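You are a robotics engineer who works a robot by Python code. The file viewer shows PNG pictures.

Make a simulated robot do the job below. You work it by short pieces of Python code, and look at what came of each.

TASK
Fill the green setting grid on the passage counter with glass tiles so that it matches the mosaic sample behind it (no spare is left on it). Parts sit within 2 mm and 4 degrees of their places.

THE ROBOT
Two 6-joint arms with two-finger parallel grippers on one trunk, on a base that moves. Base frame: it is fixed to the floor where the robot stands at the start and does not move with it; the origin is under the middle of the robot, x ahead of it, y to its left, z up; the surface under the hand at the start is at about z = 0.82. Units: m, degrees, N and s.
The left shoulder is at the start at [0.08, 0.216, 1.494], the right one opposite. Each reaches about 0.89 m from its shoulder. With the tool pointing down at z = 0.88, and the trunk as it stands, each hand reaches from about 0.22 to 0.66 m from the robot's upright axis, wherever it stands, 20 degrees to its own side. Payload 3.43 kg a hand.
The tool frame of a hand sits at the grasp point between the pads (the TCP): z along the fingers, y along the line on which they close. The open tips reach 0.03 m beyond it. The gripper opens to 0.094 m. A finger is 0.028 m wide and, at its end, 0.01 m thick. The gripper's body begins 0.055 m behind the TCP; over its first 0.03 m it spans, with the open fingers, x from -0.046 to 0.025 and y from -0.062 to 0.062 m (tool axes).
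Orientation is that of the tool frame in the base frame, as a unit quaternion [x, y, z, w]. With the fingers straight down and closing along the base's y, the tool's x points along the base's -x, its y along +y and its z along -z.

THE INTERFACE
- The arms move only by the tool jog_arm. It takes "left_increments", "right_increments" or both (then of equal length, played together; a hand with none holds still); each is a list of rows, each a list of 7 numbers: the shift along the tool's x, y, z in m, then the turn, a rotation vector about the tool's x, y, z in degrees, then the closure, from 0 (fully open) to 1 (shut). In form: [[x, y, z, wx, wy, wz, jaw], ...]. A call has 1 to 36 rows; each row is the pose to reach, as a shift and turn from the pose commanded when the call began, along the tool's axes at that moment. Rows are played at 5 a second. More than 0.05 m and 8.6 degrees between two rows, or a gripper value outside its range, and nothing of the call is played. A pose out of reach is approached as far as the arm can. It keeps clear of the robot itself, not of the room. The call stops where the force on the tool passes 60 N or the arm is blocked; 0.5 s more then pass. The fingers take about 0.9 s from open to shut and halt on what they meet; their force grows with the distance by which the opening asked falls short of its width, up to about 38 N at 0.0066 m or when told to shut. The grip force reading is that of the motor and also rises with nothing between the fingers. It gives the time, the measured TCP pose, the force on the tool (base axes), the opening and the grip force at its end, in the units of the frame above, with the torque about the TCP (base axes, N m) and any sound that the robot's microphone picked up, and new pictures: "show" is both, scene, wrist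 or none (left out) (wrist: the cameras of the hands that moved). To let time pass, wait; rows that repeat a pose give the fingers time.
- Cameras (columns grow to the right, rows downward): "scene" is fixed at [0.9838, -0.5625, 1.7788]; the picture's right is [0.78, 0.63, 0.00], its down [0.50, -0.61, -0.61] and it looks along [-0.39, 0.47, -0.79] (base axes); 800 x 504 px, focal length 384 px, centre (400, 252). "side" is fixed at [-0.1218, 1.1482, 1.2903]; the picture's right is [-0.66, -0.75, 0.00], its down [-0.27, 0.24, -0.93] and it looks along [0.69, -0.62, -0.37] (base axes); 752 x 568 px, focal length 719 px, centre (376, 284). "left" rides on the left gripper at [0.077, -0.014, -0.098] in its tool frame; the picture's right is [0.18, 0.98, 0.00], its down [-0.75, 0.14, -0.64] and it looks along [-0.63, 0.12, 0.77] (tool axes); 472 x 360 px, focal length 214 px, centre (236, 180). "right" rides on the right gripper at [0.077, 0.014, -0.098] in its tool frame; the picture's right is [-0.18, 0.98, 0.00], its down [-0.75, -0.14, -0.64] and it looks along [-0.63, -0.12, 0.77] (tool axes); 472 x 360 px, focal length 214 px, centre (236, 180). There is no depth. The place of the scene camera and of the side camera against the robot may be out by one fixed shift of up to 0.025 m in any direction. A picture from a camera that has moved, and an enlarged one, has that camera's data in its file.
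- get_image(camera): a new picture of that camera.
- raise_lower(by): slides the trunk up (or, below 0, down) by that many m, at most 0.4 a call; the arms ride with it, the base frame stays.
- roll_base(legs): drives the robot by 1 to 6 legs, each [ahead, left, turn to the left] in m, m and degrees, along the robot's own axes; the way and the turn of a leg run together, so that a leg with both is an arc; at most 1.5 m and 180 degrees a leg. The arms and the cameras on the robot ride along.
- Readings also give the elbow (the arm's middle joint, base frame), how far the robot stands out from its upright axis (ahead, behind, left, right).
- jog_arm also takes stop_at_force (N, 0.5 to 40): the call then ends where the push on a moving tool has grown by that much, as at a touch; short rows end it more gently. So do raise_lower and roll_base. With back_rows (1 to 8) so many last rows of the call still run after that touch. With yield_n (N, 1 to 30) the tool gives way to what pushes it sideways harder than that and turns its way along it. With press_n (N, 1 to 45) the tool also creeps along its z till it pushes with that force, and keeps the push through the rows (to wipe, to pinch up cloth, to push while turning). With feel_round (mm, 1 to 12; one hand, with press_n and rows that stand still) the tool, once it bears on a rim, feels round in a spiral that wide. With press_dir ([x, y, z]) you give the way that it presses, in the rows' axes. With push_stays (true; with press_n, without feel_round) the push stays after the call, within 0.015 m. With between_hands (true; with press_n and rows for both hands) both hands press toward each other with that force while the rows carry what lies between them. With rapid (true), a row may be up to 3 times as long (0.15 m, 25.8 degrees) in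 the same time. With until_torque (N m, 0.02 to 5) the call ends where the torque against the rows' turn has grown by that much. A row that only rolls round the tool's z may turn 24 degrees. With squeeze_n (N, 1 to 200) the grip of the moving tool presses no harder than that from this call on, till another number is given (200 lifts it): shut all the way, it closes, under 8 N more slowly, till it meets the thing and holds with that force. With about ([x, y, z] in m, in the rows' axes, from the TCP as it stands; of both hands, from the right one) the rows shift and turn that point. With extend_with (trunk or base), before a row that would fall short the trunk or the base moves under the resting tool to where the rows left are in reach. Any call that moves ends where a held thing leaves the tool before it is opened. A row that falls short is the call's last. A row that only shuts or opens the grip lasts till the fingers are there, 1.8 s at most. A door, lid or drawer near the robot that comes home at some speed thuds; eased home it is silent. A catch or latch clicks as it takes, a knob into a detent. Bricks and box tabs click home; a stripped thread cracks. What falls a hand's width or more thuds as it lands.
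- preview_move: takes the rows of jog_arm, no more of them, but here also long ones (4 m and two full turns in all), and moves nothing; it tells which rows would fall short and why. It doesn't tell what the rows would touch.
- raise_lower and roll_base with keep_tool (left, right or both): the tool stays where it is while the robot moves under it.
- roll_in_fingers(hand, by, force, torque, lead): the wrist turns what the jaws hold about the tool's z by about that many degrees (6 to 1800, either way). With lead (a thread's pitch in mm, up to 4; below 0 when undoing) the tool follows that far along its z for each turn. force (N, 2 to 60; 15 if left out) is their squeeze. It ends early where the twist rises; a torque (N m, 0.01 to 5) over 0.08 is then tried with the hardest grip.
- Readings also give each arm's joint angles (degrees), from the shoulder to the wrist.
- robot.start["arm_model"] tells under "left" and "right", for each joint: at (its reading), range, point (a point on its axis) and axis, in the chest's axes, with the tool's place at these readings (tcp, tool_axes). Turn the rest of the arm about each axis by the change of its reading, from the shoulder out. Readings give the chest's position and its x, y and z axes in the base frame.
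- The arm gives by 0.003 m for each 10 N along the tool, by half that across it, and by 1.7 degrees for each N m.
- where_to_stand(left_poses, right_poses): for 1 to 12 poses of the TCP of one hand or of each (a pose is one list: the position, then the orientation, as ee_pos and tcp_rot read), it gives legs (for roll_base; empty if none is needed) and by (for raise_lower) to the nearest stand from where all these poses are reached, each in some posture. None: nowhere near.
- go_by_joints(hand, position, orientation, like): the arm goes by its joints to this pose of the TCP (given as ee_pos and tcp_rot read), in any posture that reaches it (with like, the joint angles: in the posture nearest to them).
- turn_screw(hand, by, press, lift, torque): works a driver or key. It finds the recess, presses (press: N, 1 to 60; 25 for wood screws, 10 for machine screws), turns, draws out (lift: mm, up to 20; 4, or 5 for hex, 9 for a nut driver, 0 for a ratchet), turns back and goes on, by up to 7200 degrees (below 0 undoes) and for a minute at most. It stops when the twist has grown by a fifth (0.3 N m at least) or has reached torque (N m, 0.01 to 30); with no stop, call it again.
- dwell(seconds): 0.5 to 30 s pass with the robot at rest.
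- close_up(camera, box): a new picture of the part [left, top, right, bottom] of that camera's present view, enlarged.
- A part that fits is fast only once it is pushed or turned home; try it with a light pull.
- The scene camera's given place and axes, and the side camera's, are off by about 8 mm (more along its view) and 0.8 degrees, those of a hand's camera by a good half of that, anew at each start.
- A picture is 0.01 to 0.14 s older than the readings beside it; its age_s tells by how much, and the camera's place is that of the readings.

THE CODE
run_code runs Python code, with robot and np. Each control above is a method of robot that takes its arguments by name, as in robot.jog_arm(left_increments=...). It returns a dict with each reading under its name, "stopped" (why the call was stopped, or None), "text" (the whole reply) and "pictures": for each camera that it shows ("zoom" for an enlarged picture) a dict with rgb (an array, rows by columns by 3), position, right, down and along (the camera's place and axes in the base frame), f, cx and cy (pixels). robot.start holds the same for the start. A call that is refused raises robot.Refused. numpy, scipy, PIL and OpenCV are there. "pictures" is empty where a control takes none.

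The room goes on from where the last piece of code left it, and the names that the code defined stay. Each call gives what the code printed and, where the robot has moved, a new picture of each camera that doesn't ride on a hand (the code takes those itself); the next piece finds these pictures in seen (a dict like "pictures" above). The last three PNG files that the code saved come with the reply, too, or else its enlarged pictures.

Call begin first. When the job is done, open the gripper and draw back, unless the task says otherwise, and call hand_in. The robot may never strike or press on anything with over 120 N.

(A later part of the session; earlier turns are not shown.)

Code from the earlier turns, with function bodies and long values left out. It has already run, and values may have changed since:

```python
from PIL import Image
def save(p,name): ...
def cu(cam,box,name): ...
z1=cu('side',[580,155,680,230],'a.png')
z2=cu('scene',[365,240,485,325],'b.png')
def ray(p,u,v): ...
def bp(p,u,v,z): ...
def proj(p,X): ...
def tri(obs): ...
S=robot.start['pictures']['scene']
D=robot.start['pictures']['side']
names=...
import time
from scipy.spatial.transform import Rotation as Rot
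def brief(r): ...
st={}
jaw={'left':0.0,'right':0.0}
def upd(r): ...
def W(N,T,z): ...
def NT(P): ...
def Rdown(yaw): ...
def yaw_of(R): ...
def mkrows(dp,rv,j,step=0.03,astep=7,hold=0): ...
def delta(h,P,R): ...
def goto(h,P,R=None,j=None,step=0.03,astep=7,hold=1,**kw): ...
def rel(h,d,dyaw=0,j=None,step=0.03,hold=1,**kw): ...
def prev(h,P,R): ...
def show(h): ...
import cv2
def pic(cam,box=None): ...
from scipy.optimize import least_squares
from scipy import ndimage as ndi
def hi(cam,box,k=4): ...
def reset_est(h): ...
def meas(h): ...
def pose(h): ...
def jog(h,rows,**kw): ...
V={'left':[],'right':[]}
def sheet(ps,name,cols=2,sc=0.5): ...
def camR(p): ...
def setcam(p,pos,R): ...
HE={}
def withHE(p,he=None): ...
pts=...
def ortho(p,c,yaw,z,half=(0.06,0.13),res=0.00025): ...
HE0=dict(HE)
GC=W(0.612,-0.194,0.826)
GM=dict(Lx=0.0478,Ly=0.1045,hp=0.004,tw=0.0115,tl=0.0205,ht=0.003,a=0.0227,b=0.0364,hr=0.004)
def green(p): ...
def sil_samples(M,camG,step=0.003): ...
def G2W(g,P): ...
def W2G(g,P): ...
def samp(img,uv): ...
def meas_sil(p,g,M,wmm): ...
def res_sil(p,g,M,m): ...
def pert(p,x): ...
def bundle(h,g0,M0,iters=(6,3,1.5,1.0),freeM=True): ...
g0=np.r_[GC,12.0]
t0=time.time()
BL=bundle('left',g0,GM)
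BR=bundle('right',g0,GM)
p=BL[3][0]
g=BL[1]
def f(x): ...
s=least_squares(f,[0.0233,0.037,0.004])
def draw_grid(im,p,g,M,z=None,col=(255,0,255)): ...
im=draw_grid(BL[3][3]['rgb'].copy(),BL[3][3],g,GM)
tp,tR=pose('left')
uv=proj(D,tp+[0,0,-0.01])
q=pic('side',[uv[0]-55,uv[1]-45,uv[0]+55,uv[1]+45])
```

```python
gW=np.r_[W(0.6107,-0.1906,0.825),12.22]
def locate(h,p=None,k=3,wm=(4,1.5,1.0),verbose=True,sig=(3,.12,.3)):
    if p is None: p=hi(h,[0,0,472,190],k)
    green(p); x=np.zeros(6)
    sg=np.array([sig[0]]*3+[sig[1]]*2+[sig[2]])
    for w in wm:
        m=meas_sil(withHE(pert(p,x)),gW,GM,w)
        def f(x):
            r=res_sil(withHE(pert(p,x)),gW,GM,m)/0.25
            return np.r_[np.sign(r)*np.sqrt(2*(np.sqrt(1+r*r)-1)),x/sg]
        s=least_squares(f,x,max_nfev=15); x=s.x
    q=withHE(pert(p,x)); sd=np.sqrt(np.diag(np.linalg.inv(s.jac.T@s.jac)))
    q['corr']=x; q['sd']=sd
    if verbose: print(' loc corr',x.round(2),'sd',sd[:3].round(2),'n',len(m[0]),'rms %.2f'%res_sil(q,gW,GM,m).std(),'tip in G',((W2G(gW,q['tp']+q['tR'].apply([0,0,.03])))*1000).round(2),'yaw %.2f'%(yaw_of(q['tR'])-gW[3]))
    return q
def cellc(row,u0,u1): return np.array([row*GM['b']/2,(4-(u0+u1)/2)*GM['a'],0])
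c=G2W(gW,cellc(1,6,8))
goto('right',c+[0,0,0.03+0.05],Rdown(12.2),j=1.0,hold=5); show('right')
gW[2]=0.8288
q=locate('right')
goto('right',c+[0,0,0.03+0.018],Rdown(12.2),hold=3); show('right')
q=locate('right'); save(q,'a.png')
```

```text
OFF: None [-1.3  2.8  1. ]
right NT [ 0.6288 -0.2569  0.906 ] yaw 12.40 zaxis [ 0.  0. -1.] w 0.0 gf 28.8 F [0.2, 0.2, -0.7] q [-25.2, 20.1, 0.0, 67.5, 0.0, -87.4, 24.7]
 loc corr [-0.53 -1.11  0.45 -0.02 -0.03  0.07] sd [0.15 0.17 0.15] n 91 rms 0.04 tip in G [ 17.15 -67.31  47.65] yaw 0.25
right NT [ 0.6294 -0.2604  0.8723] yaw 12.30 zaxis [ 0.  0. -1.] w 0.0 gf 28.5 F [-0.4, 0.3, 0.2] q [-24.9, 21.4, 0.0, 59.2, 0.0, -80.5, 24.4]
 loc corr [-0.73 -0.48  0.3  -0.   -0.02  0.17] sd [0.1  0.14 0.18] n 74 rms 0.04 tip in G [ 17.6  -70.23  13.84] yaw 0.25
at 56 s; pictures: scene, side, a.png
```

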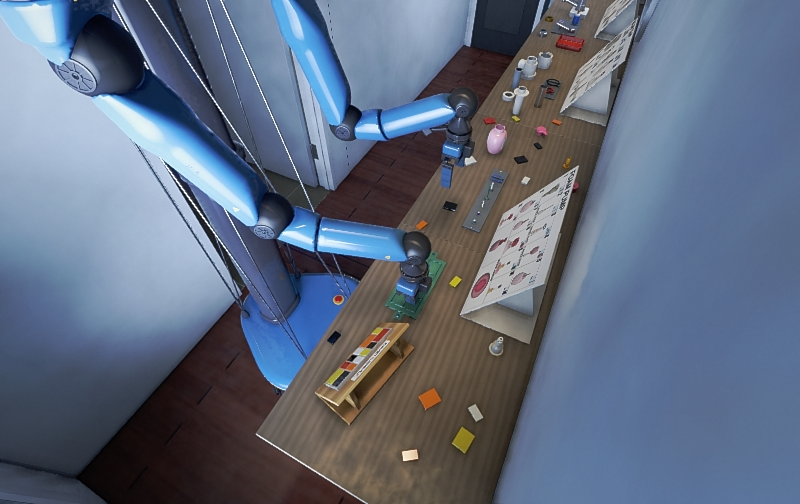

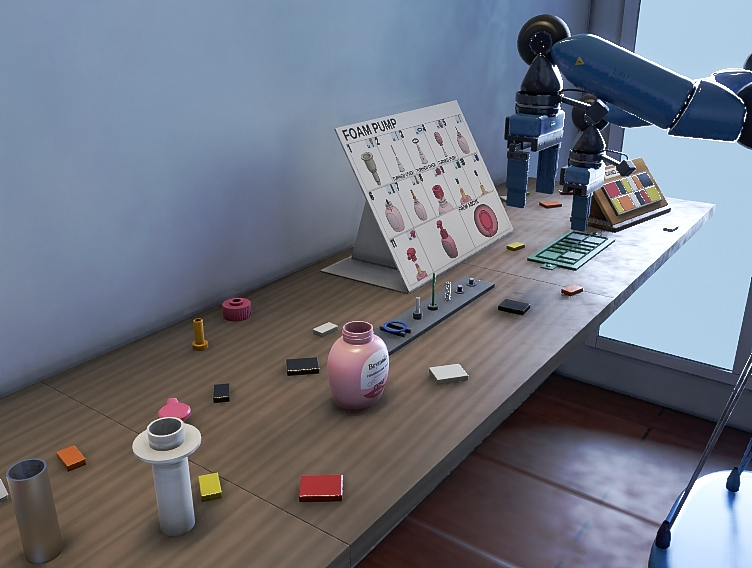

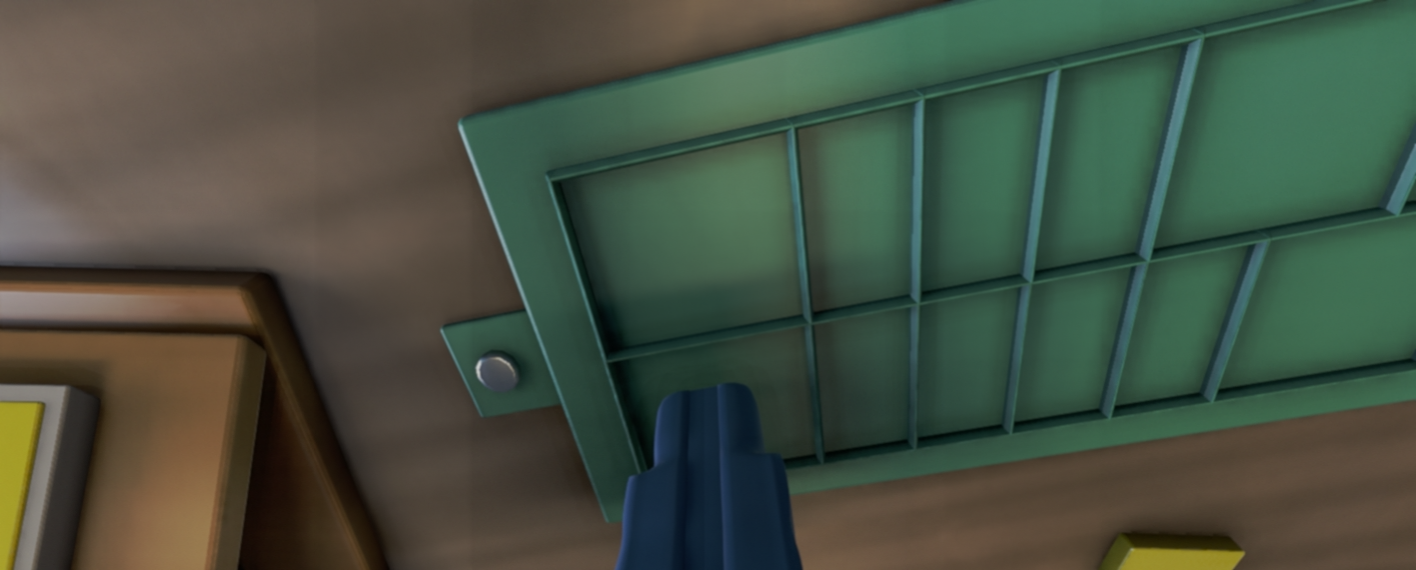

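```python
def touch(h,d,F=2.5,step=0.001,**kw):
    p0,R0=pose(h); dp=R0.inv().apply([0,0,-d]); rows=mkrows(dp,np.zeros(3),jaw[h],step)
    return jog(h,rows,stop_at_force=F,**kw)
r=touch('right',0.020,2.5,0.001); print(r['text'][:900])
r=upd(robot.dwell(seconds=1.0)); show('right')
q=locate('right')
for i in range(3):
    jog('right',[[0,0,-0.0005,0,0,0,1]]*2); upd(robot.dwell(seconds=1.0)); print(st['right_force'],st['right_ee_pos']); q=locate('right')
```

```text
STOPPED: stopped in row 19 (right hand): the force on the tool changed by as much as was asked; the commanded pose now lies on the row's line, as far along as the tool got [ 0.2 -1.4  2.9]
time: 60.0
left_ee_pos: [0.5473, 0.2173, 1.0232]
left_tcp_rot: [-0.105, 0.994, 0.001, 0.002]
left_force: [0.9, -0.5, -1.1]
left_torque: [0.06, -0.01, 0.01]
left_width: 0.0941
left_gripper_force: 0.1
left_joint angles: [18.5, 9.1, 0.0, 103.9, 0.0, -112.8, -18.3]
left_elbow: [0.2808, 0.0656, 1.1376]
right_ee_pos: [0.67, -0.1253, 0.8552]
right_tcp_rot: [-0.108, 0.994, 0.0, 0.0]
right_force: [-0.9, -0.1, 0.9]
right_torque: [0.02, 0.02, -0.01]
right_width: 0.0
right_gripper_force: 28.8
right_joint angles: [-24.7, 22.6, 0.0, 54.2, 0.0, -76.8, 24.3]
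right_elbow: [0.4309, -0.3036, 1.1686]
right joints allow a turn about the tool's z of: [140.0, -190.0]
trunk travel left (down, up): [-0.821, 0.019]
robot x, y, heading: [0.1697, -0.2103, 12.0]
stands out: [0.562, 0.41, 0.406, 0.339]
chest position: [0.1661, -0.213, 1.4906]
chest axes: [[0.9786, 0.2057, -0.0001], [-0.2057, 0.9786, 0.0], [0.0001, 0.
right NT [ 0.6293 -0.2619  0.8552] yaw 12.40 zaxis [ 0.  0. -1.] w 0.0 gf 29.7 F [1.1, 0.3, 0.9] q [-24.9, 22.6, 0.0, 54.2, -0.1, -76.7, 24.4]
 loc corr [-0.77  0.86  1.07 -0.01 -0.03  0.08] sd [0.08 0.13 0.17] n 71 rms 0.05 tip in G [ 17.78 -70.34  -2.53] yaw 0.26
[0.3, -0.8, 1.3] [0.6706, -0.1244, 0.8548]
 loc corr [-1.07  0.42  1.03 -0.01 -0.03  0.08] sd [0.08 0.13 0.17] n 70 rms 0.06 tip in G [ 17.78 -70.33  -2.52] yaw 0.26
[0.3, -0.1, 0.3] [0.6702, -0.1251, 0.8573]
 loc corr [-0.58 -0.06  0.97  0.   -0.02  0.06] sd [0.08 0.13 0.17] n 70 rms 0.05 tip in G [ 18.06 -70.99  -1.56] yaw 0.24
[-0.3, -0.6, 0.7] [0.6702, -0.1251, 0.8573]
 loc corr [-0.61 -0.04  0.33  0.   -0.02  0.06] sd [0.08 0.13 0.17] n 70 rms 0.05 tip in G [ 18.02 -71.    -1.57] yaw 0.24
at 66 s; pictures: scene, side, 241_zoom.png, 242_zoom.png, 243_zoom.png
```

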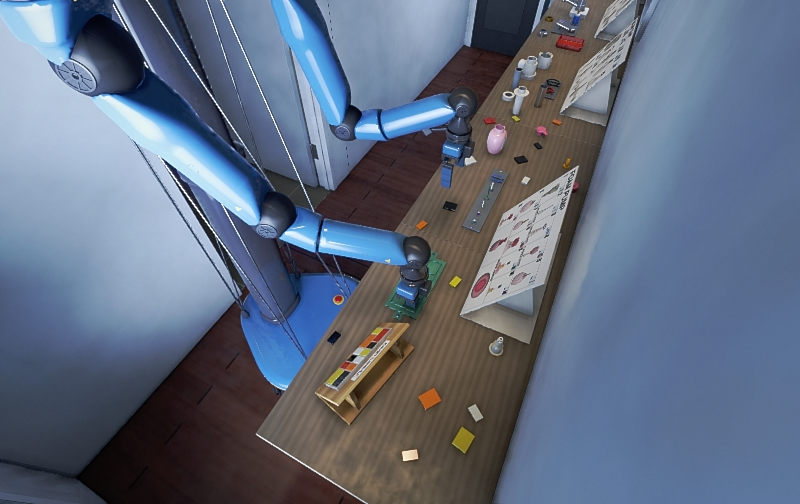

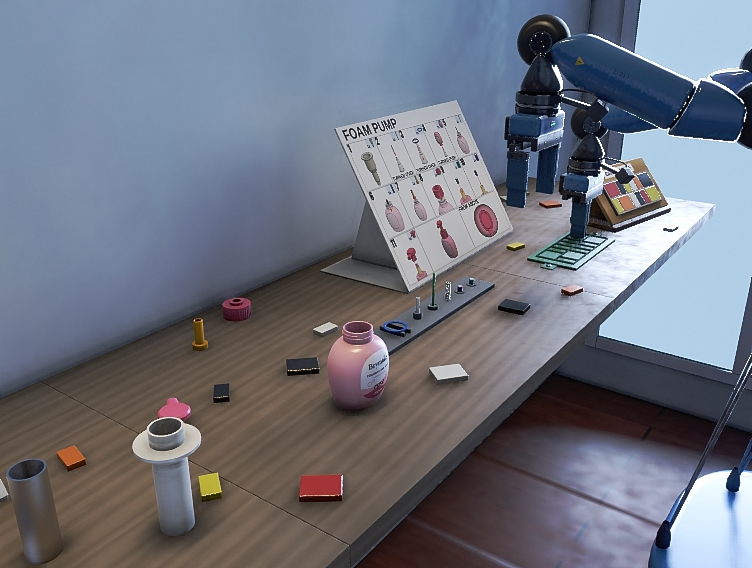

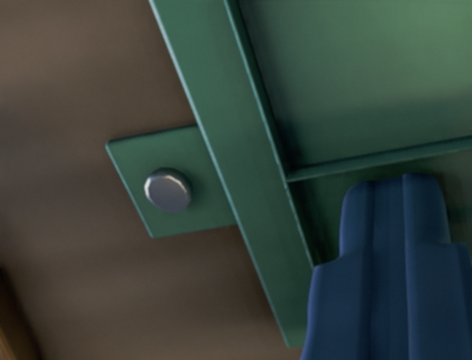

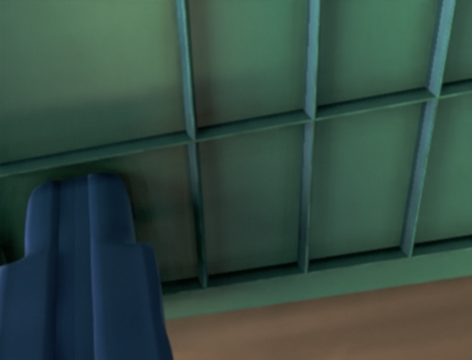

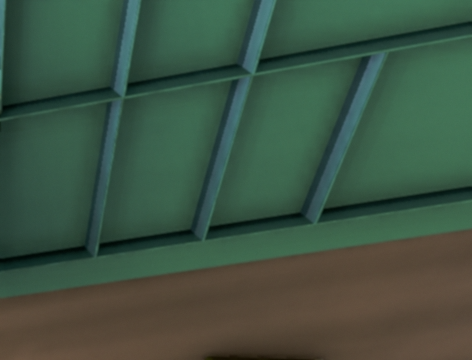

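```python
HE['right']=(HE['right'][0]+[0,0,0.00253],HE['right'][1]); gW[2]=0.826
HE['left']=(HE['left'][0]+[0,0,-0.0052],HE['left'][1])
rel('right',[0,0,0.06],j=0.4)
ZT=0.8230
def lab(p):
    if 'lab' not in p:
        im=np.asarray(p['rgb']).astype(np.float32)/255
        L=cv2.cvtColor(im,cv2.COLOR_RGB2Lab); p['lab']=cv2.GaussianBlur(L,(0,0),0.8)
    return p['lab']
def box_edges(dims,camB,which='all'):
    """box frame: origin centre of top face, z up. returns points,tangents,normals(horizontal), kind"""
    lx,ly,th=dims[0]/2,dims[1]/2,dims[2]; P=[];Tn=[];Nn=[];K=[]
    for ax,(h1_,h2_) in enumerate(((lx,ly),(ly,lx))):
        for s in(1,-1):
            nr=np.zeros(3);nr[ax]=s; tg=np.zeros(3);tg[1-ax]=1
            vis=(camB@nr-h1_)/np.linalg.norm(camB)
            for u in np.linspace(-h2_+.002,h2_-.002,14):
                if which=='all' or vis<=0 or which=='top':
                    P.append(nr*h1_+tg*u);Tn.append(tg);Nn.append(nr);K.append(ax*2+(s<0))
                if vis>0.08 and which!='top':
                    P.append(nr*h1_+tg*u-[0,0,th]);Tn.append(tg);Nn.append(nr);K.append(4+ax*2+(s<0))
    return np.array(P),np.array(Tn),np.array(Nn),np.array(K)
def edge_prof(p,Pw,Tw,Nw,wmm):
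    L=lab(p); s=np.arange(-wmm-.5,wmm+.51,0.1)*1e-3
    Q=Pw[:,None]+s[None,:,None]*Nw[:,None]; pr=0
    for o in(-.0007,0,.0007):
        uv=proj(p,Q+o*Tw[:,None]); pr=pr+np.stack([samp(L[...,c],uv) for c in range(3)],-1)/3
    uv=proj(p,Q); d=np.linalg.norm(ndi.gaussian_filter1d(pr,1.5,axis=1,order=1),axis=-1)
    return s,uv,d
def meas_box(p,B,dims,wmm,which='all'):
    c,R=B; camB=R.inv().apply(p['position']-c); P,Tn,Nn,K=box_edges(dims,camB,which)
    s,uv,d=edge_prof(p,R.apply(P)+c,R.apply(Tn),R.apply(Nn),wmm)
    idx=[];UV=[]
    for i in range(len(P)):
        if np.isnan(d[i]).any(): continue
        dd=d[i]*np.exp(-.5*(s/(wmm*1e-3*1.2))**2); k=np.argmax(dd[5:-5])+5
        if d[i,k]<0.5 or k<=5 or k>=len(s)-6: continue
        w=np.clip(d[i,k-4:k+5]-d[i,k]*.5,0,None); idx.append(i);UV.append((uv[i,k-4:k+5]*w[:,None]).sum(0)/w.sum())
    return np.array(idx,int),np.array(UV),camB,which
def res_box(p,B,dims,m,camdims=None):
    idx,UV,camB,which=m; c,R=B
    if not len(idx): return np.zeros(0)
    P,Tn,Nn,K=box_edges(camdims if camdims is not None else dims,camB,which)
    if camdims is not None: P=P*np.array(dims)/np.array(camdims)
    Pw=R.apply(P[idx])+c;a=proj(p,Pw);b=proj(p,Pw+.001*R.apply(Tn[idx]));d=b-a;d/=np.linalg.norm(d,axis=1)[:,None]
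    e=UV-a; return (e[:,0]*d[:,1]-e[:,1]*d[:,0])*((Pw-p['position'])@p['along'])/p['f']*1000
def rob(r): return np.sign(r)*np.sqrt(np.log1p(r*r))
def draw_box(im,p,B,dims,col=(255,0,255),which='all'):
    c,R=B; P,Tn,_,_=box_edges(dims,R.inv().apply(p['position']-c),which)
    for u,v in proj(p,R.apply(P)+c):
        if 1<=u<im.shape[1]-1 and 1<=v<im.shape[0]-1: im[int(v),int(u)]=col
    return im
def crop(im,p,c,rad=0.035,out=420):
    uv=proj(p,c); r=rad*p['f']/((c-p['position'])@p['along'])
    M=np.array([[out/2/r,0,out/2-(uv[0]-.5)*out/2/r],[0,out/2/r,out/2-(uv[1]-.5)*out/2/r]])
    return cv2.warpAffine(im,M,(out,out),flags=cv2.INTER_LINEAR)
def mkB(x,z): return (np.array([x[0],x[1],z]),Rot.from_euler('z',x[2],degrees=True))
def coarse(p,c0,dims,z,rng=0.02,yaws=np.arange(0,180,4),step=0.0008):
    res=0.0004; hf=rng+0.032
    im=ortho(p,c0,0,z,(hf,hf),res).astype(np.float32)/255
    L=cv2.GaussianBlur(cv2.cvtColor(im,cv2.COLOR_RGB2Lab),(0,0),1.3)
    gx=np.stack([cv2.Sobel(L[...,c],cv2.CV_32F,1,0) for c in range(3)],-1);gy=np.stack([cv2.Sobel(L[...,c],cv2.CV_32F,0,1) for c in range(3)],-1)
    N0=im.shape[0]; best=(-1,)
    camB0=p['position']-np.r_[c0[:2],z]; sh=camB0[:2]*dims[2]/(camB0[2]+dims[2])
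    for yw in yaws:
        R=Rot.from_euler('z',yw,degrees=True); P,Tn,Nn,K=box_edges(dims,R.inv().apply(camB0)); Pw=R.apply(P);Nw=R.apply(Nn)
        Pw[K>=4,:2]+=sh; tot=0
        for kk in np.unique(K):
            nn=Nw[K==kk][0]; g=np.sqrt(np.linalg.norm(gx*nn[1]+gy*nn[0],axis=-1))
            ker=np.zeros((161,161),np.float32)
            for q in Pw[K==kk]: ker[int(round(80-q[0]/res)),int(round(80-q[1]/res))]+=1
            tot=tot+cv2.matchTemplate(g.astype(np.float32),ker,cv2.TM_CCORR)
        tot=tot/len(P); i,j=np.unravel_index(np.argmax(tot),tot.shape)
        if tot[i,j]>best[0]: best=(tot[i,j],c0[0]+hf-(i+80.5)*res,c0[1]+hf-(j+80.5)*res,yw)
    return np.array(best[1:]),best[0]
DS=np.array([0.0331,0.0191,0.0075]); DB=np.array([0.0331,0.0422,0.0075])
ps=[locate('left',V['left'][i],verbose=False) for i in(1,3,4)]+[locate('right',V['right'][i],verbose=False) for i in(1,3)]
x0,sc=coarse(ps[1],W(0.71,-0.138,0),DS,ZT+0.0075); print(NT(np.r_[x0[:2],0]),x0[2],sc)
x=np.r_[x0,ZT+.0075,DS]
for w in(2,1,0.7):
    ms=[meas_box(p,mkB(x,x[3]),x[4:],w) for p in ps]; cd=x[4:].copy()
    x=least_squares(lambda x:np.concatenate([rob(res_box(p,mkB(x,x[3]),x[4:],m,cd)/.2) for p,m in zip(ps,ms)]),x,x_scale=[1e-3,1e-3,1,1e-3,1e-3,1e-3,1e-3]).x
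    print(NT(np.r_[x[:2],x[3]]),x[2],x[4:]*1000,[len(m[0]) for m in ms])
sheet([crop(draw_box(p['rgb'].copy(),p,mkB(x,x[3]),x[4:]),p,mkB(x,x[3])[0]) for p in ps],'a.png',3,1)
```

```text
[ 0.7073 -0.1364  0.    ] 88.0 8.519887
[ 0.7087 -0.1359  0.8283] 88.6309075918344 [34.0114 19.8727  6.9004] [84, 84, 84, 30, 70]
[ 0.7087 -0.1359  0.8284] 88.67208671240672 [34.0226 19.8939  6.8837] [77, 84, 70, 25, 70]
[ 0.7086 -0.1359  0.8285] 88.68651833858577 [34.0035 19.8872  6.8757] [84, 84, 70, 21, 70]
at 67 s; pictures: scene, side, a.png
```

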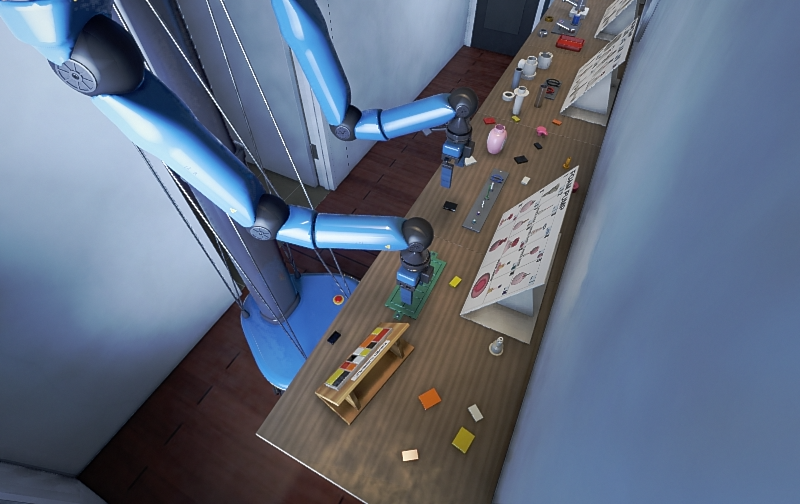

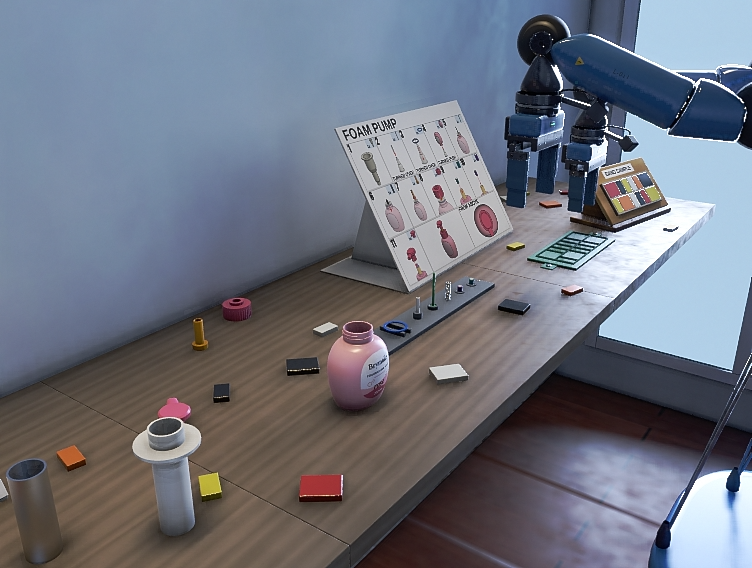

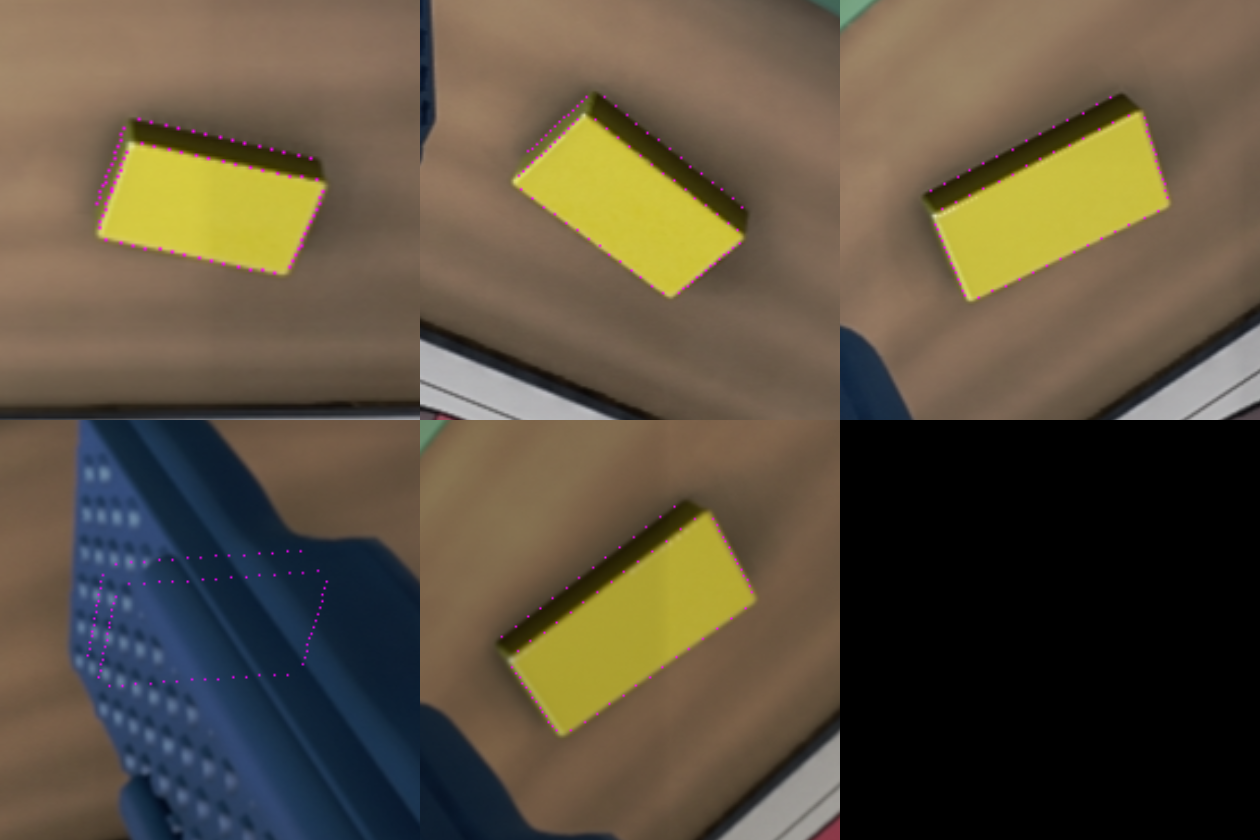

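```python
DS=np.array([0.0340,0.0199,0.0070]); DB=np.array([0.0340,0.0430,0.0070]); ZTOP=0.8285
goto('right',W(0.56,-0.2,1.0),Rdown(12))
FX={}
def fixc(p):
    x=FX[p['cam']]; return setcam(p,np.array(p['position'])+x[:3]*1e-3,Rot.from_rotvec(x[3:],degrees=True)*camR(p))
z2['cam']='scene'; S['cam']='scene'; D['cam']='side'; z1['cam']='side'
zs=pic('side',[520,222,625,278])
sp={(0,-1):(366,89),(0,1):(498,141),(8,1):(339,431),(8,-1):(197,364),(6,0):(311,322),(3,0):(373,215),(0,0):(430,114)}
def f(x):
    FX['scene']=x; P=np.array([[k[1]*GM['b'],(4-k[0])*GM['a'],GM['hr']] for k in sp])
    return np.r_[(proj(fixc(z2),G2W(gW,P))-np.array(list(sp.values()))).ravel()/1.0,x[:3]/15,x[3:]/.5]
s=least_squares(f,np.zeros(6)); FX['scene']=s.x; print(s.x,s.fun[:14].round(1))
save(zs,'a.png')
zst=pic('scene',[300,290,470,430]); save(zst,'b.png')
```

```text
[ -0.7061  -1.3942 -11.5228   0.0214  -0.2411   0.2163] [-0.5 -1.  -0.4  0.6 -0.4 -1.3  0.2  1.7  0.  -0.2  0.  -0.3  1.   0.6]
at 69 s; pictures: scene, side, a.png, b.png
```

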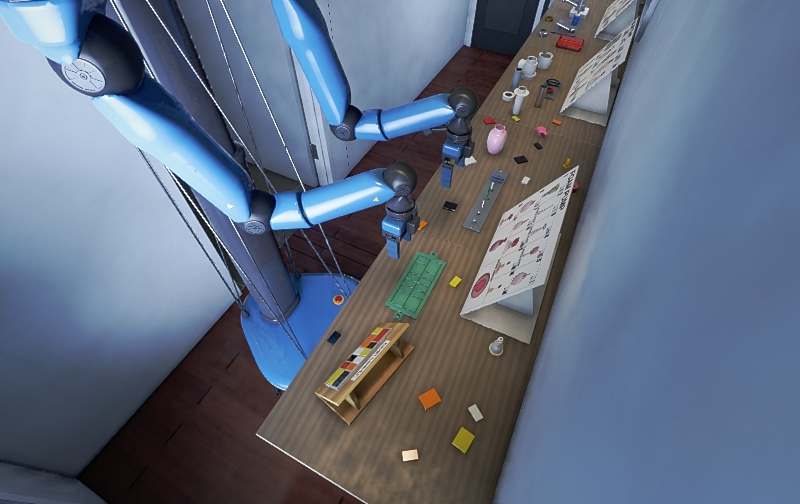

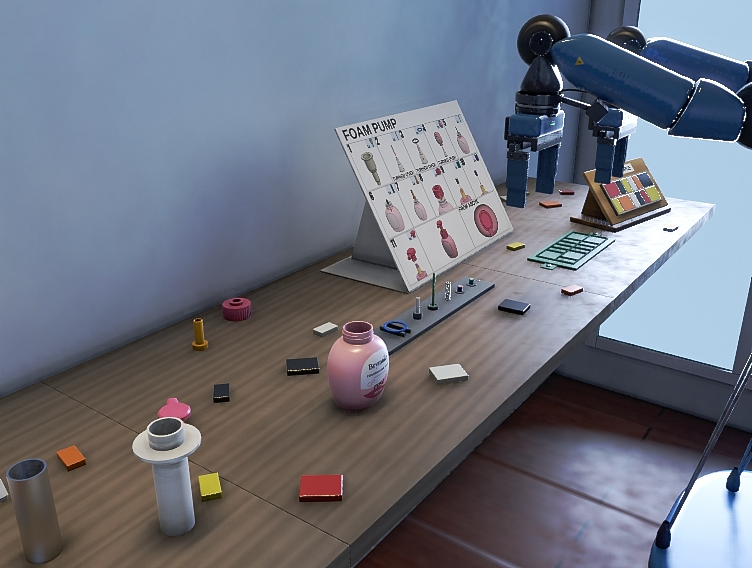

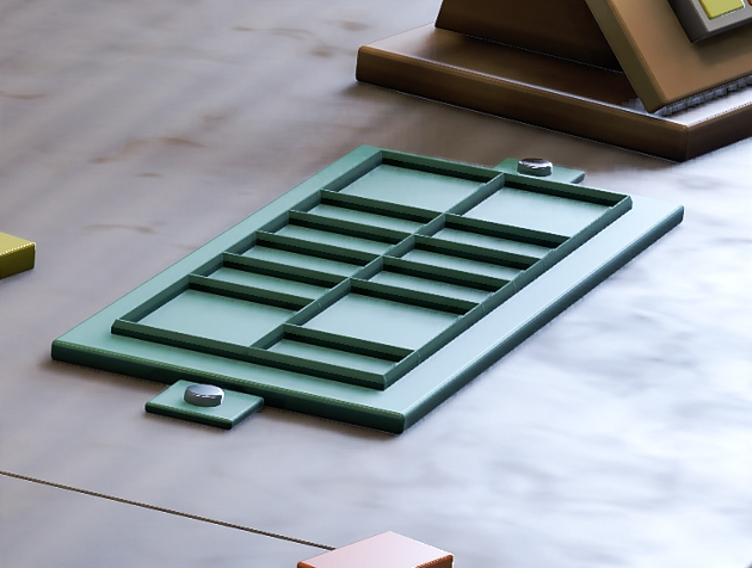

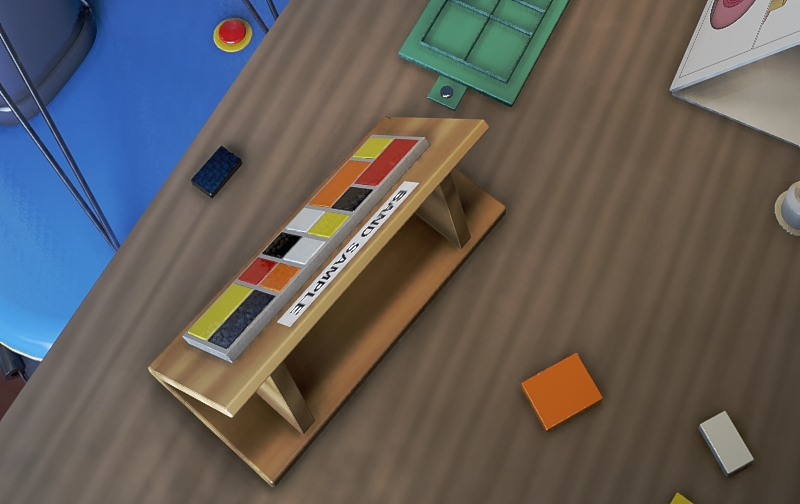

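```python
sp={(0,-1):(385,376),(0,1):(114,321),(8,1):(382,150),(8,-1):(628,196),(8,0):(503,174),(6,0):(444,214),(3,0):(350,278),(0,0):(249,348),(1,0):(285,324)}
def f(x):
    FX['side']=x; P=np.array([[k[1]*GM['b'],(4-k[0])*GM['a'],GM['hr']] for k in sp])
    return np.r_[(proj(fixc(zs),G2W(gW,P))-np.array(list(sp.values()))).ravel()/1.0,x[:3]/15,x[3:]/.5]
s=least_squares(f,np.zeros(6)); FX['side']=s.x; print(s.x,s.fun[:18].round(1))
def tr(*obs):
    X,e=tri([(fixc(p),*uv) for p,uv in obs]); return NT(X),np.round(e[0]*1000,1)
print('stand TL',tr((z1,(33,131)),(zst,(483,120))),'TR',tr((z1,(465,17)),(zst,(224,410))))
print('stand BL',tr((z1,(246,530)),(zst,(387,117))),'BR',tr((z1,(665,372)),(zst,(149,368))))
print('base back',[NT(bp(fixc(zst),*q,0.833)) for q in[(506,208),(272,483)]])
print('poster BL',tr((D,(409,291)),(S,(503,213))),'BR',tr((D,(513,230)),(S,(460,314))),'TL',tr((D,(335,128)),(S,(579,165))),'TR',tr((D,(457,100)),(S,(546,282))))
print('bottle',tr((D,(357,326)),(S,(501,127))),'tube',tr((D,(166,426)),(S,(523,89))),'pump',tr((D,(175,408)),(S,(541,130))))
print('piston base',NT(bp(fixc(S),496,350,0.822)))
TP={k:bp(fixc(S),*uv,0.8275) for k,uv in names.items()}
for k in TP: print(k,NT(TP[k]))
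print('wall',[NT(bp(fixc(S),*q,0.822)) for q in[(490,503),(590,190)]],'edge',[NT(bp(fixc(S),*q,0.822)) for q in[(257,434),(400,222),(480,108),(362,503)]])
```

```text
[ 16.2341 -18.4346  -5.4841   0.1142  -0.0054  -0.256 ] [-0.8  0.1  2.9 -0.4 -1.7  0.7  1.5  0.2  0.2 -0.8  0.1 -0.3 -0.   0.3 -0.5 -0.1 -1.8  0.1]
stand TL (array([ 0.6692, -0.3704,  0.9369]), np.float64(0.2)) TR (array([ 0.6191, -0.6055,  0.9364]), np.float64(0.2))
stand BL (array([ 0.5865, -0.3539,  0.8368]), np.float64(2.7)) BR (array([ 0.5367, -0.5876,  0.8391]), np.float64(2.3))
base back [array([ 0.6932, -0.3765,  0.833 ]), array([ 0.6428, -0.6104,  0.833 ])]
poster BL (array([0.7457, 0.1911, 0.8279]), np.float64(0.4)) BR (array([ 0.7597, -0.228 ,  0.8264]), np.float64(0.3)) TL (array([0.8979, 0.1945, 1.0864]), np.float64(1.9)) TR (array([ 0.9115, -0.2243,  1.088 ]), np.float64(5.0))
bottle (array([0.6107, 0.5111, 0.9216]), np.float64(1.1)) tube (array([0.61  , 0.7925, 0.9291]), np.float64(0.6)) pump (array([0.7403, 0.6838, 0.8456]), np.float64(2.0))
piston base [ 0.8819 -0.2798  0.822 ]
k_s1 [ 0.4912 -0.445   0.8275]
o_b [ 0.779  -0.4722  0.8275]
w_s1 [ 0.8878 -0.4516  0.8275]
y_b [ 0.8844 -0.5186  0.8275]
r_s [ 0.7912 -0.6033  0.8275]
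y_s1 [ 0.7066 -0.1347  0.8275]
o_s1 [0.5251 0.0159 0.8275]
k_b1 [0.5754 0.1391 0.8275]
w_b [0.545  0.3954 0.8275]
k_b2 [0.7177 0.4924 0.8275]
w_s2 [0.7677 0.3863 0.8275]
k_s2 [0.7539 0.6004 0.8275]
r_b [0.5253 0.6772 0.8275]
y_s2 [0.6214 0.7439 0.8275]
o_s2 [0.7816 0.7956 0.8275]
wall [array([ 0.9793, -0.6049,  0.822 ]), array([0.9834, 0.4472, 0.822 ])] edge [array([ 0.4653, -0.7232,  0.822 ]), array([0.4562, 0.0002, 0.822 ]), array([0.4587, 0.7526, 0.822 ]), array([ 0.7445, -0.7266,  0.822 ])]
at 69 s; pictures: none, as the robot has not moved
```

```python
def tilepic(h,c,k=4,rad=0.036):
    p0=withHE(dict(cam=h,tp=pose(h)[0],tR=pose(h)[1],f=213.9,cx=236,cy=180))
    uv=proj(p0,c); r=rad*213.9/((c-p0['position'])@p0['along'])
    return withHE(hi(h,[uv[0]-r,uv[1]-r*.8,uv[0]+r,uv[1]+r*.8],k))
def fit_tile(p,x0,dims,freez=False,wm=(2,1,0.6),which='all'):
    x=np.array(x0,float)  # x,y,yaw,z
    z0=x[3]
    for w in wm:
        m=meas_box(p,mkB(x,x[3]),dims,w,which)
        f=lambda x:np.r_[rob(res_box(p,mkB(x,x[3]),dims,m)/.15),(x[3]-z0)/(0.003 if freez else 1e-6)]
        x=least_squares(f,x,x_scale=[1e-3,1e-3,1,1e-3]).x
    r=res_box(p,mkB(x,x[3]),dims,m)
    return x,(len(r),int((abs(r)<.25).sum()))
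def intool(p,x):
    c,R=mkB(x,x[3]); a=(x[2]-yaw_of(p['tR'])+45)%90-45
    return np.r_[(p['tR'].inv().apply(c-p['tp'])-[0,0,.03])*1000,a]
def ov(p,x,dims,rad=0.035,out=420):
    B=mkB(x,x[3]); return crop(draw_box(p['rgb'].copy(),p,B,dims),p,B[0],rad,out)
def Jw(w): return float(np.clip(1-w/0.094,0,1))
def look(h,c0,dims,rng=0.02):
    p=tilepic(h,np.r_[c0[:2],ZTOP],4,rng+0.035)
    x,sc=coarse(p,c0,dims,ZTOP,rng); x,nn=fit_tile(p,np.r_[x,ZTOP],dims)
    print('tile NT',NT(np.r_[x[:2],0])[:2],'yaw %.1f score %.1f'%(x[2],sc),nn); return p,x
def gripyaw(x,across,pref):
    y=x[2]-90 if across else x[2]
    return (y-pref+90)%180-90+pref
h='right'; dims=DS
xt=np.r_[W(0.7086,-0.1359,0)[:2],88.7,ZTOP]; yw=gripyaw(xt,True,0); print(yw)
print(prev(h,np.r_[xt[:2],0.85],Rdown(yw)))
goto(h,np.r_[xt[:2],ZTOP+0.03+0.06],Rdown(yw),j=Jw(0.050),hold=3); show(h)
p,xt=look(h,xt,dims,0.008); print(intool(p,xt)); Image.fromarray(ov(p,xt,dims)).save('a.png')
```

```text
-1.2999999999999972
right hand would fall short: row 5, 6 (row 5: the arm is stretched; short by 0.026 m and 1.0 degrees; the last pose is in reach with the trunk moved by -0.25 m; with extend_with the robot looks for a place from which the rows are in reach)
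OFF: None [-17.9 -10.9  10.2]
right NT [ 0.6889 -0.1428  0.9287] yaw 0.11 zaxis [-0.002 -0.002 -1.   ] w 0.0503 gf 0.2 F [-0.3, -0.7, 0.1] q [-32.9, 53.4, 0.0, 11.2, -0.1, -64.6, 44.8]
tile NT [ 0.7085 -0.1359] yaw 88.8 score 8.3 (70, 66)
[-18.0375  11.0305  70.1422  -1.3456]
at 71 s; pictures: scene, side, a.png
```

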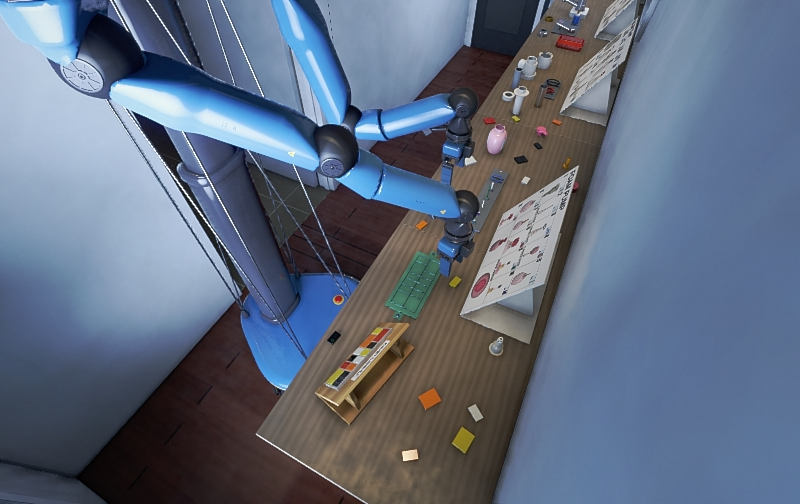

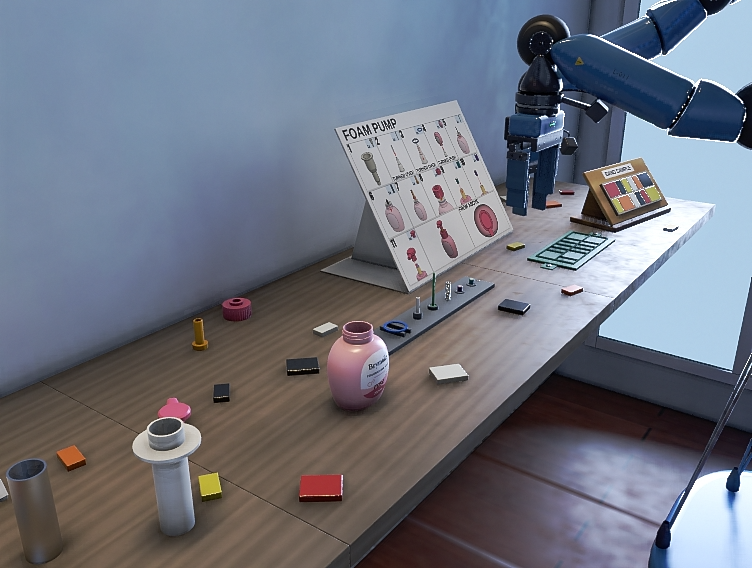

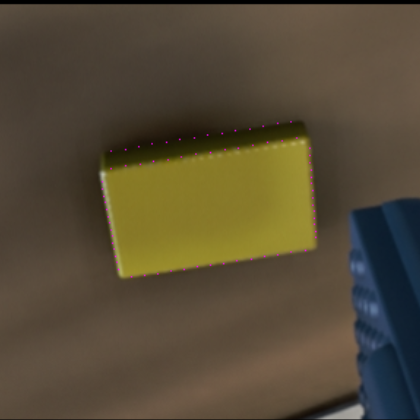

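```python
def shoulder(h):
    A=np.array(st['chest axes']); return np.array(st['chest position'])+0.0796*A[0]+(0.2156 if h=='left' else -0.2156)*A[1]
def arc(h,dang,dz=0,astep=5):
    p0,R0=pose(h); s=shoulder(h); s[2]=p0[2]; k=int(np.ceil(abs(dang)/astep)); rows=[]
    for i in range(1,k+1):
        Rz=Rot.from_euler('z',dang*i/k,degrees=True); P=s+Rz.apply(p0-s)+[0,0,dz*i/k]
        dp,rv=delta(h,P,Rz*R0); rows.append([*map(float,dp),*map(float,rv),float(jaw[h])])
    return jog(h,rows+[rows[-1]])
def settle(s=1.0):
    upd(robot.dwell(seconds=s))
    for h in('left','right'): reset_est(h)
def trunk(by,keep=None):
    r=upd(robot.raise_lower(by=float(by),**({'keep_tool':keep} if keep else {})))
    if r['stopped']: print('TRUNK:',r['stopped'])
    settle(0.6); print('chest z',st['chest position'][2])
def base_to(N,T,hd=12.0):
    x,y,a=st['robot x, y, heading']; d=Rot.from_euler('z',-a,degrees=True).apply(W(N,T,0)-[x,y,0])
    da=hd-a if abs(hd-a)>0.8 else 0
    r=upd(robot.roll_base(legs=[[float(d[0]),float(d[1]),float(da)]]))
    if r['stopped']: print('BASE:',r['stopped'])
    settle(2.0); x,y,a=st['robot x, y, heading']; print('base',NT([x,y,0])[:2],a)
def reach(h,P,R):
    t=prev(h,P,R); 
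    if 'every row' not in t: print('REACH',t); return False
    return True
goto('right',W(0.60,-0.2,0.99),Rdown(12),hold=2)
arc('left',72); show('left')
base_to(0.175,-0.24)
show('left');show('right')
goto('right',W(0.62,-0.19,0.99),Rdown(12),hold=2)
trunk(-0.07); show('right'); show('left')
print(reach(h,np.r_[xt[:2],0.85],Rdown(yw)))
```

```text
OFF: None [-0.7 -3.1 -2.2]
left NT [0.1948 0.371  1.0212] yaw 84.16 zaxis [ 0.0018  0.007  -1.    ] w 0.0941 gf 0.0 F [-0.1, 0.9, -0.3] q [90.8, 8.5, 0.0, 104.4, 0.2, -112.6, -18.5]
base [ 0.1707 -0.2419] 11.8
left NT [0.2468 0.3724 1.0224] yaw 84.16 zaxis [ 0.0001  0.0028 -1.    ] w 0.0941 gf 0.0 F [-1.0, 0.3, 0.2] q [90.6, 8.8, 0.0, 104.3, -0.1, -112.9, -18.4]
right NT [ 0.6535 -0.2017  0.9884] yaw 12.05 zaxis [ 0.0036  0.0044 -1.    ] w 0.0503 gf 0.0 F [-0.6, 0.1, 0.1] q [-32.7, 20.1, 0.0, 82.4, 0.0, -102.1, 32.6]
chest z 1.4224
right NT [ 0.6194 -0.1884  0.9204] yaw 12.06 zaxis [-0.0018 -0.0022 -1.    ] w 0.0503 gf 0.1 F [-0.2, -0.5, 0.4] q [-36.2, 16.7, 0.0, 87.1, 0.0, -103.9, 36.1]
left NT [0.247  0.3718 0.9509] yaw 84.16 zaxis [ 0.0001  0.0028 -1.    ] w 0.0941 gf 0.1 F [0.6, -0.5, 0.6] q [90.6, 8.7, 0.0, 104.0, -0.1, -112.5, -18.3]
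True
at 84 s; pictures: scene, side
```

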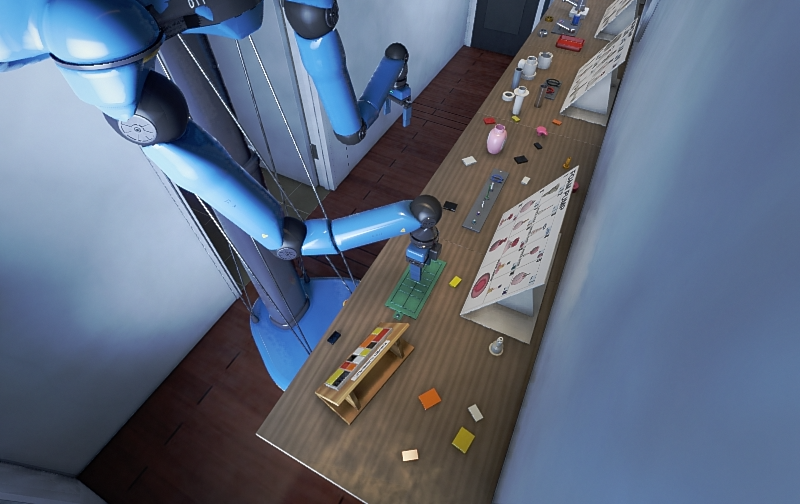

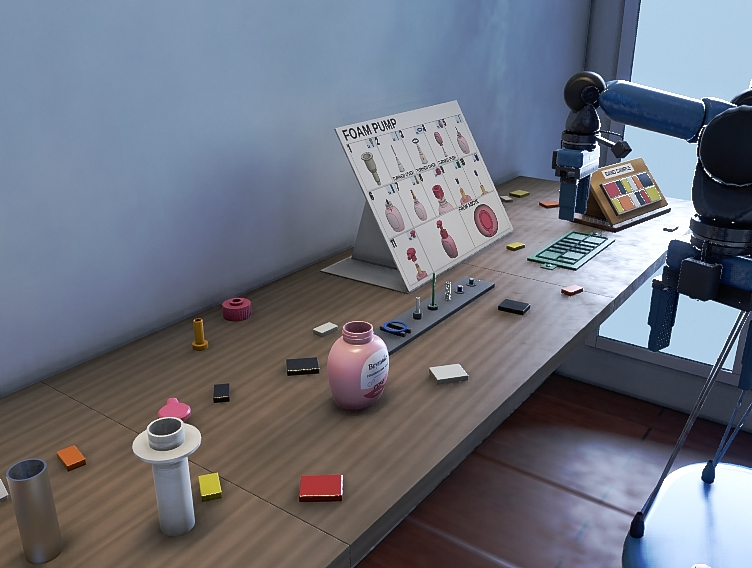

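```python
def align(h,xt,dims,across,hgt,pref=None,freez=False,rng=0.006):
    yw=gripyaw(xt,across,yaw_of(pose(h)[1]) if pref is None else pref)
    goto(h,np.r_[xt[:2],ZTOP+0.03+hgt],Rdown(yw),hold=3)
    p,x=look(h,xt,dims,rng); print(' in tool',intool(p,x).round(2)); return p,x
def refit(h,xt,dims,freez=True):
    p=tilepic(h,np.r_[xt[:2],xt[3]],5,0.03); x,nn=fit_tile(p,xt,dims,freez); print(' refit in tool',intool(p,x).round(2),nn,'ztop %.4f'%x[3],'read z %.4f'%st[h+'_ee_pos'][2]); return p,x
p,xt=align(h,xt,dims,True,0.05)
p,xt=align(h,xt,dims,True,0.010); show(h)
p1,x1=refit(h,xt,dims)
sheet([ov(p,xt,dims),ov(p1,x1,dims)],'a.png',2,1)
```

```text
OFF: None [-1.2 -3.1  0.4]
tile NT [ 0.7086 -0.1356] yaw 88.7 score 7.8 (70, 62)
 in tool [-0.82  3.39 50.4   0.06]
tile NT [ 0.7093 -0.1361] yaw 88.6 score 5.9 (70, 65)
 in tool [-0.04 -0.43 10.61 -0.02]
right NT [ 0.7095 -0.1357  0.8691] yaw -1.34 zaxis [-0.003  0.002 -1.   ] w 0.0503 gf 0.1 F [0.0, -0.2, -0.1] q [-35.1, 38.1, 0.0, 43.1, 0.4, -81.1, 48.2]
 refit in tool [ 0.28 -0.38 10.1   0.02] (70, 56) ztop 0.8290 read z 0.8697
at 87 s; pictures: scene, side, a.png
```

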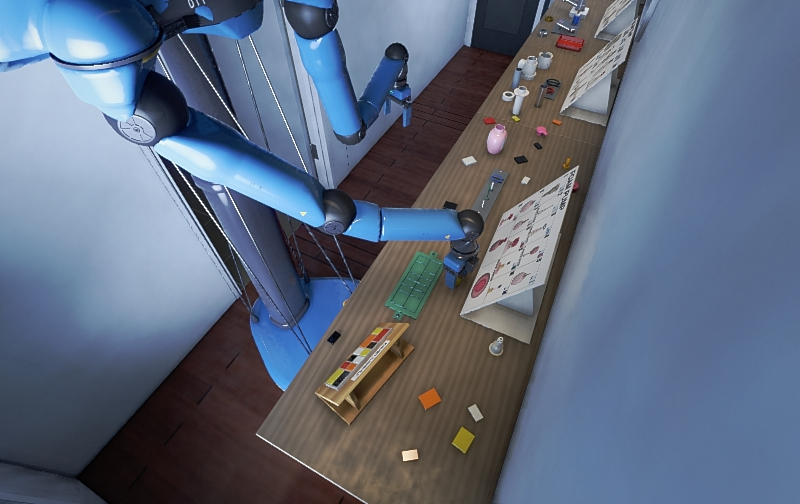

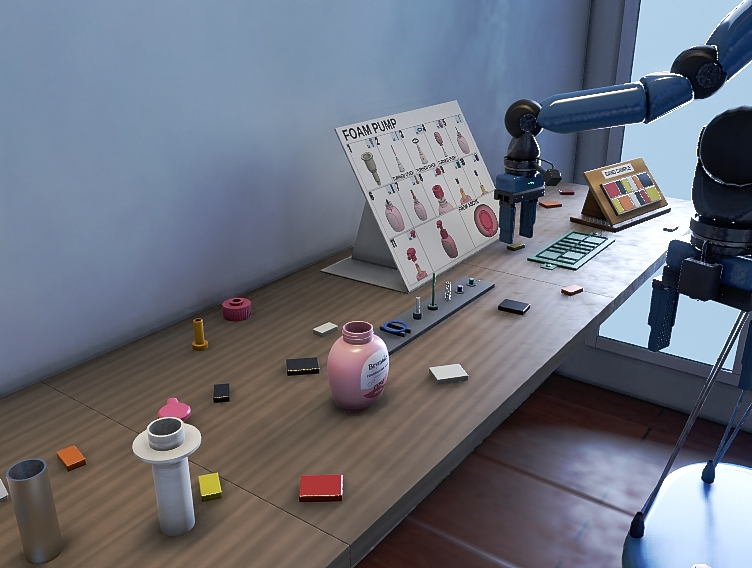

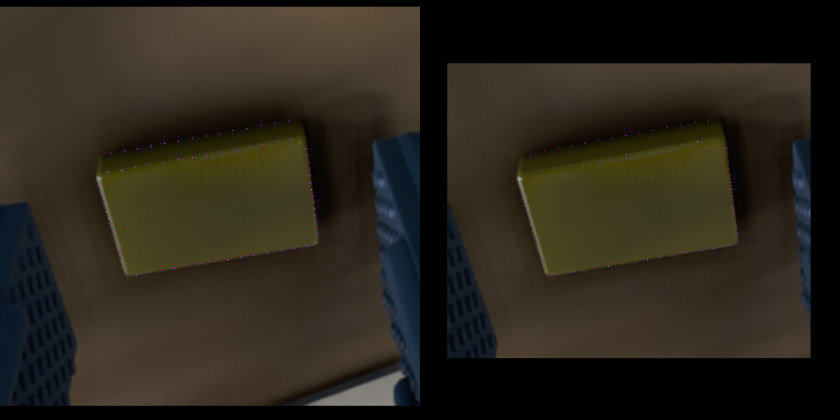

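```python
r=touch(h,0.022,2.5,0.001); upd(robot.dwell(seconds=0.8)); show(h)
p0_,x0_=refit(h,xt,dims)
rel(h,[0,0,0.0050],hold=3); upd(robot.dwell(seconds=0.5)); show(h)
p1,x1=refit(h,xt,dims)
sheet([ov(p0_,x0_,dims),ov(p1,x1,dims)],'a.png',2,1)
uv=proj(fixc(D),np.r_[xt[:2],ZTOP]); save(pic('side',[uv[0]-40,uv[1]-35,uv[0]+40,uv[1]+25]),'b.png')
```

```text
STOPPED: stopped in row 22 (right hand): the force on the tool changed by as much as was asked; the commanded pose now lies on the row's line, as far along as the tool got [0.  1.2 3.3]
right NT [ 0.7097 -0.1346  0.8504] yaw -1.38 zaxis [-0.004  0.002 -1.   ] w 0.0503 gf 0.0 F [0.3, -0.2, 0.1] q [-35.1, 41.1, 0.0, 34.0, 0.4, -75.0, 48.3]
 refit in tool [ 1.37 -2.4  -8.57 -0.16] (70, 66) ztop 0.8290 read z 0.8504
right NT [ 0.7102 -0.1343  0.8548] yaw -1.38 zaxis [-0.0043  0.0024 -1.    ] w 0.0503 gf 0.1 F [0.0, -0.6, -0.3] q [-35.1, 40.3, 0.0, 36.3, 0.4, -76.5, 48.3]
 refit in tool [ 1.48 -2.37 -4.16 -0.1 ] (70, 56) ztop 0.8290 read z 0.8544
at 94 s; pictures: scene, side, a.png, b.png
```

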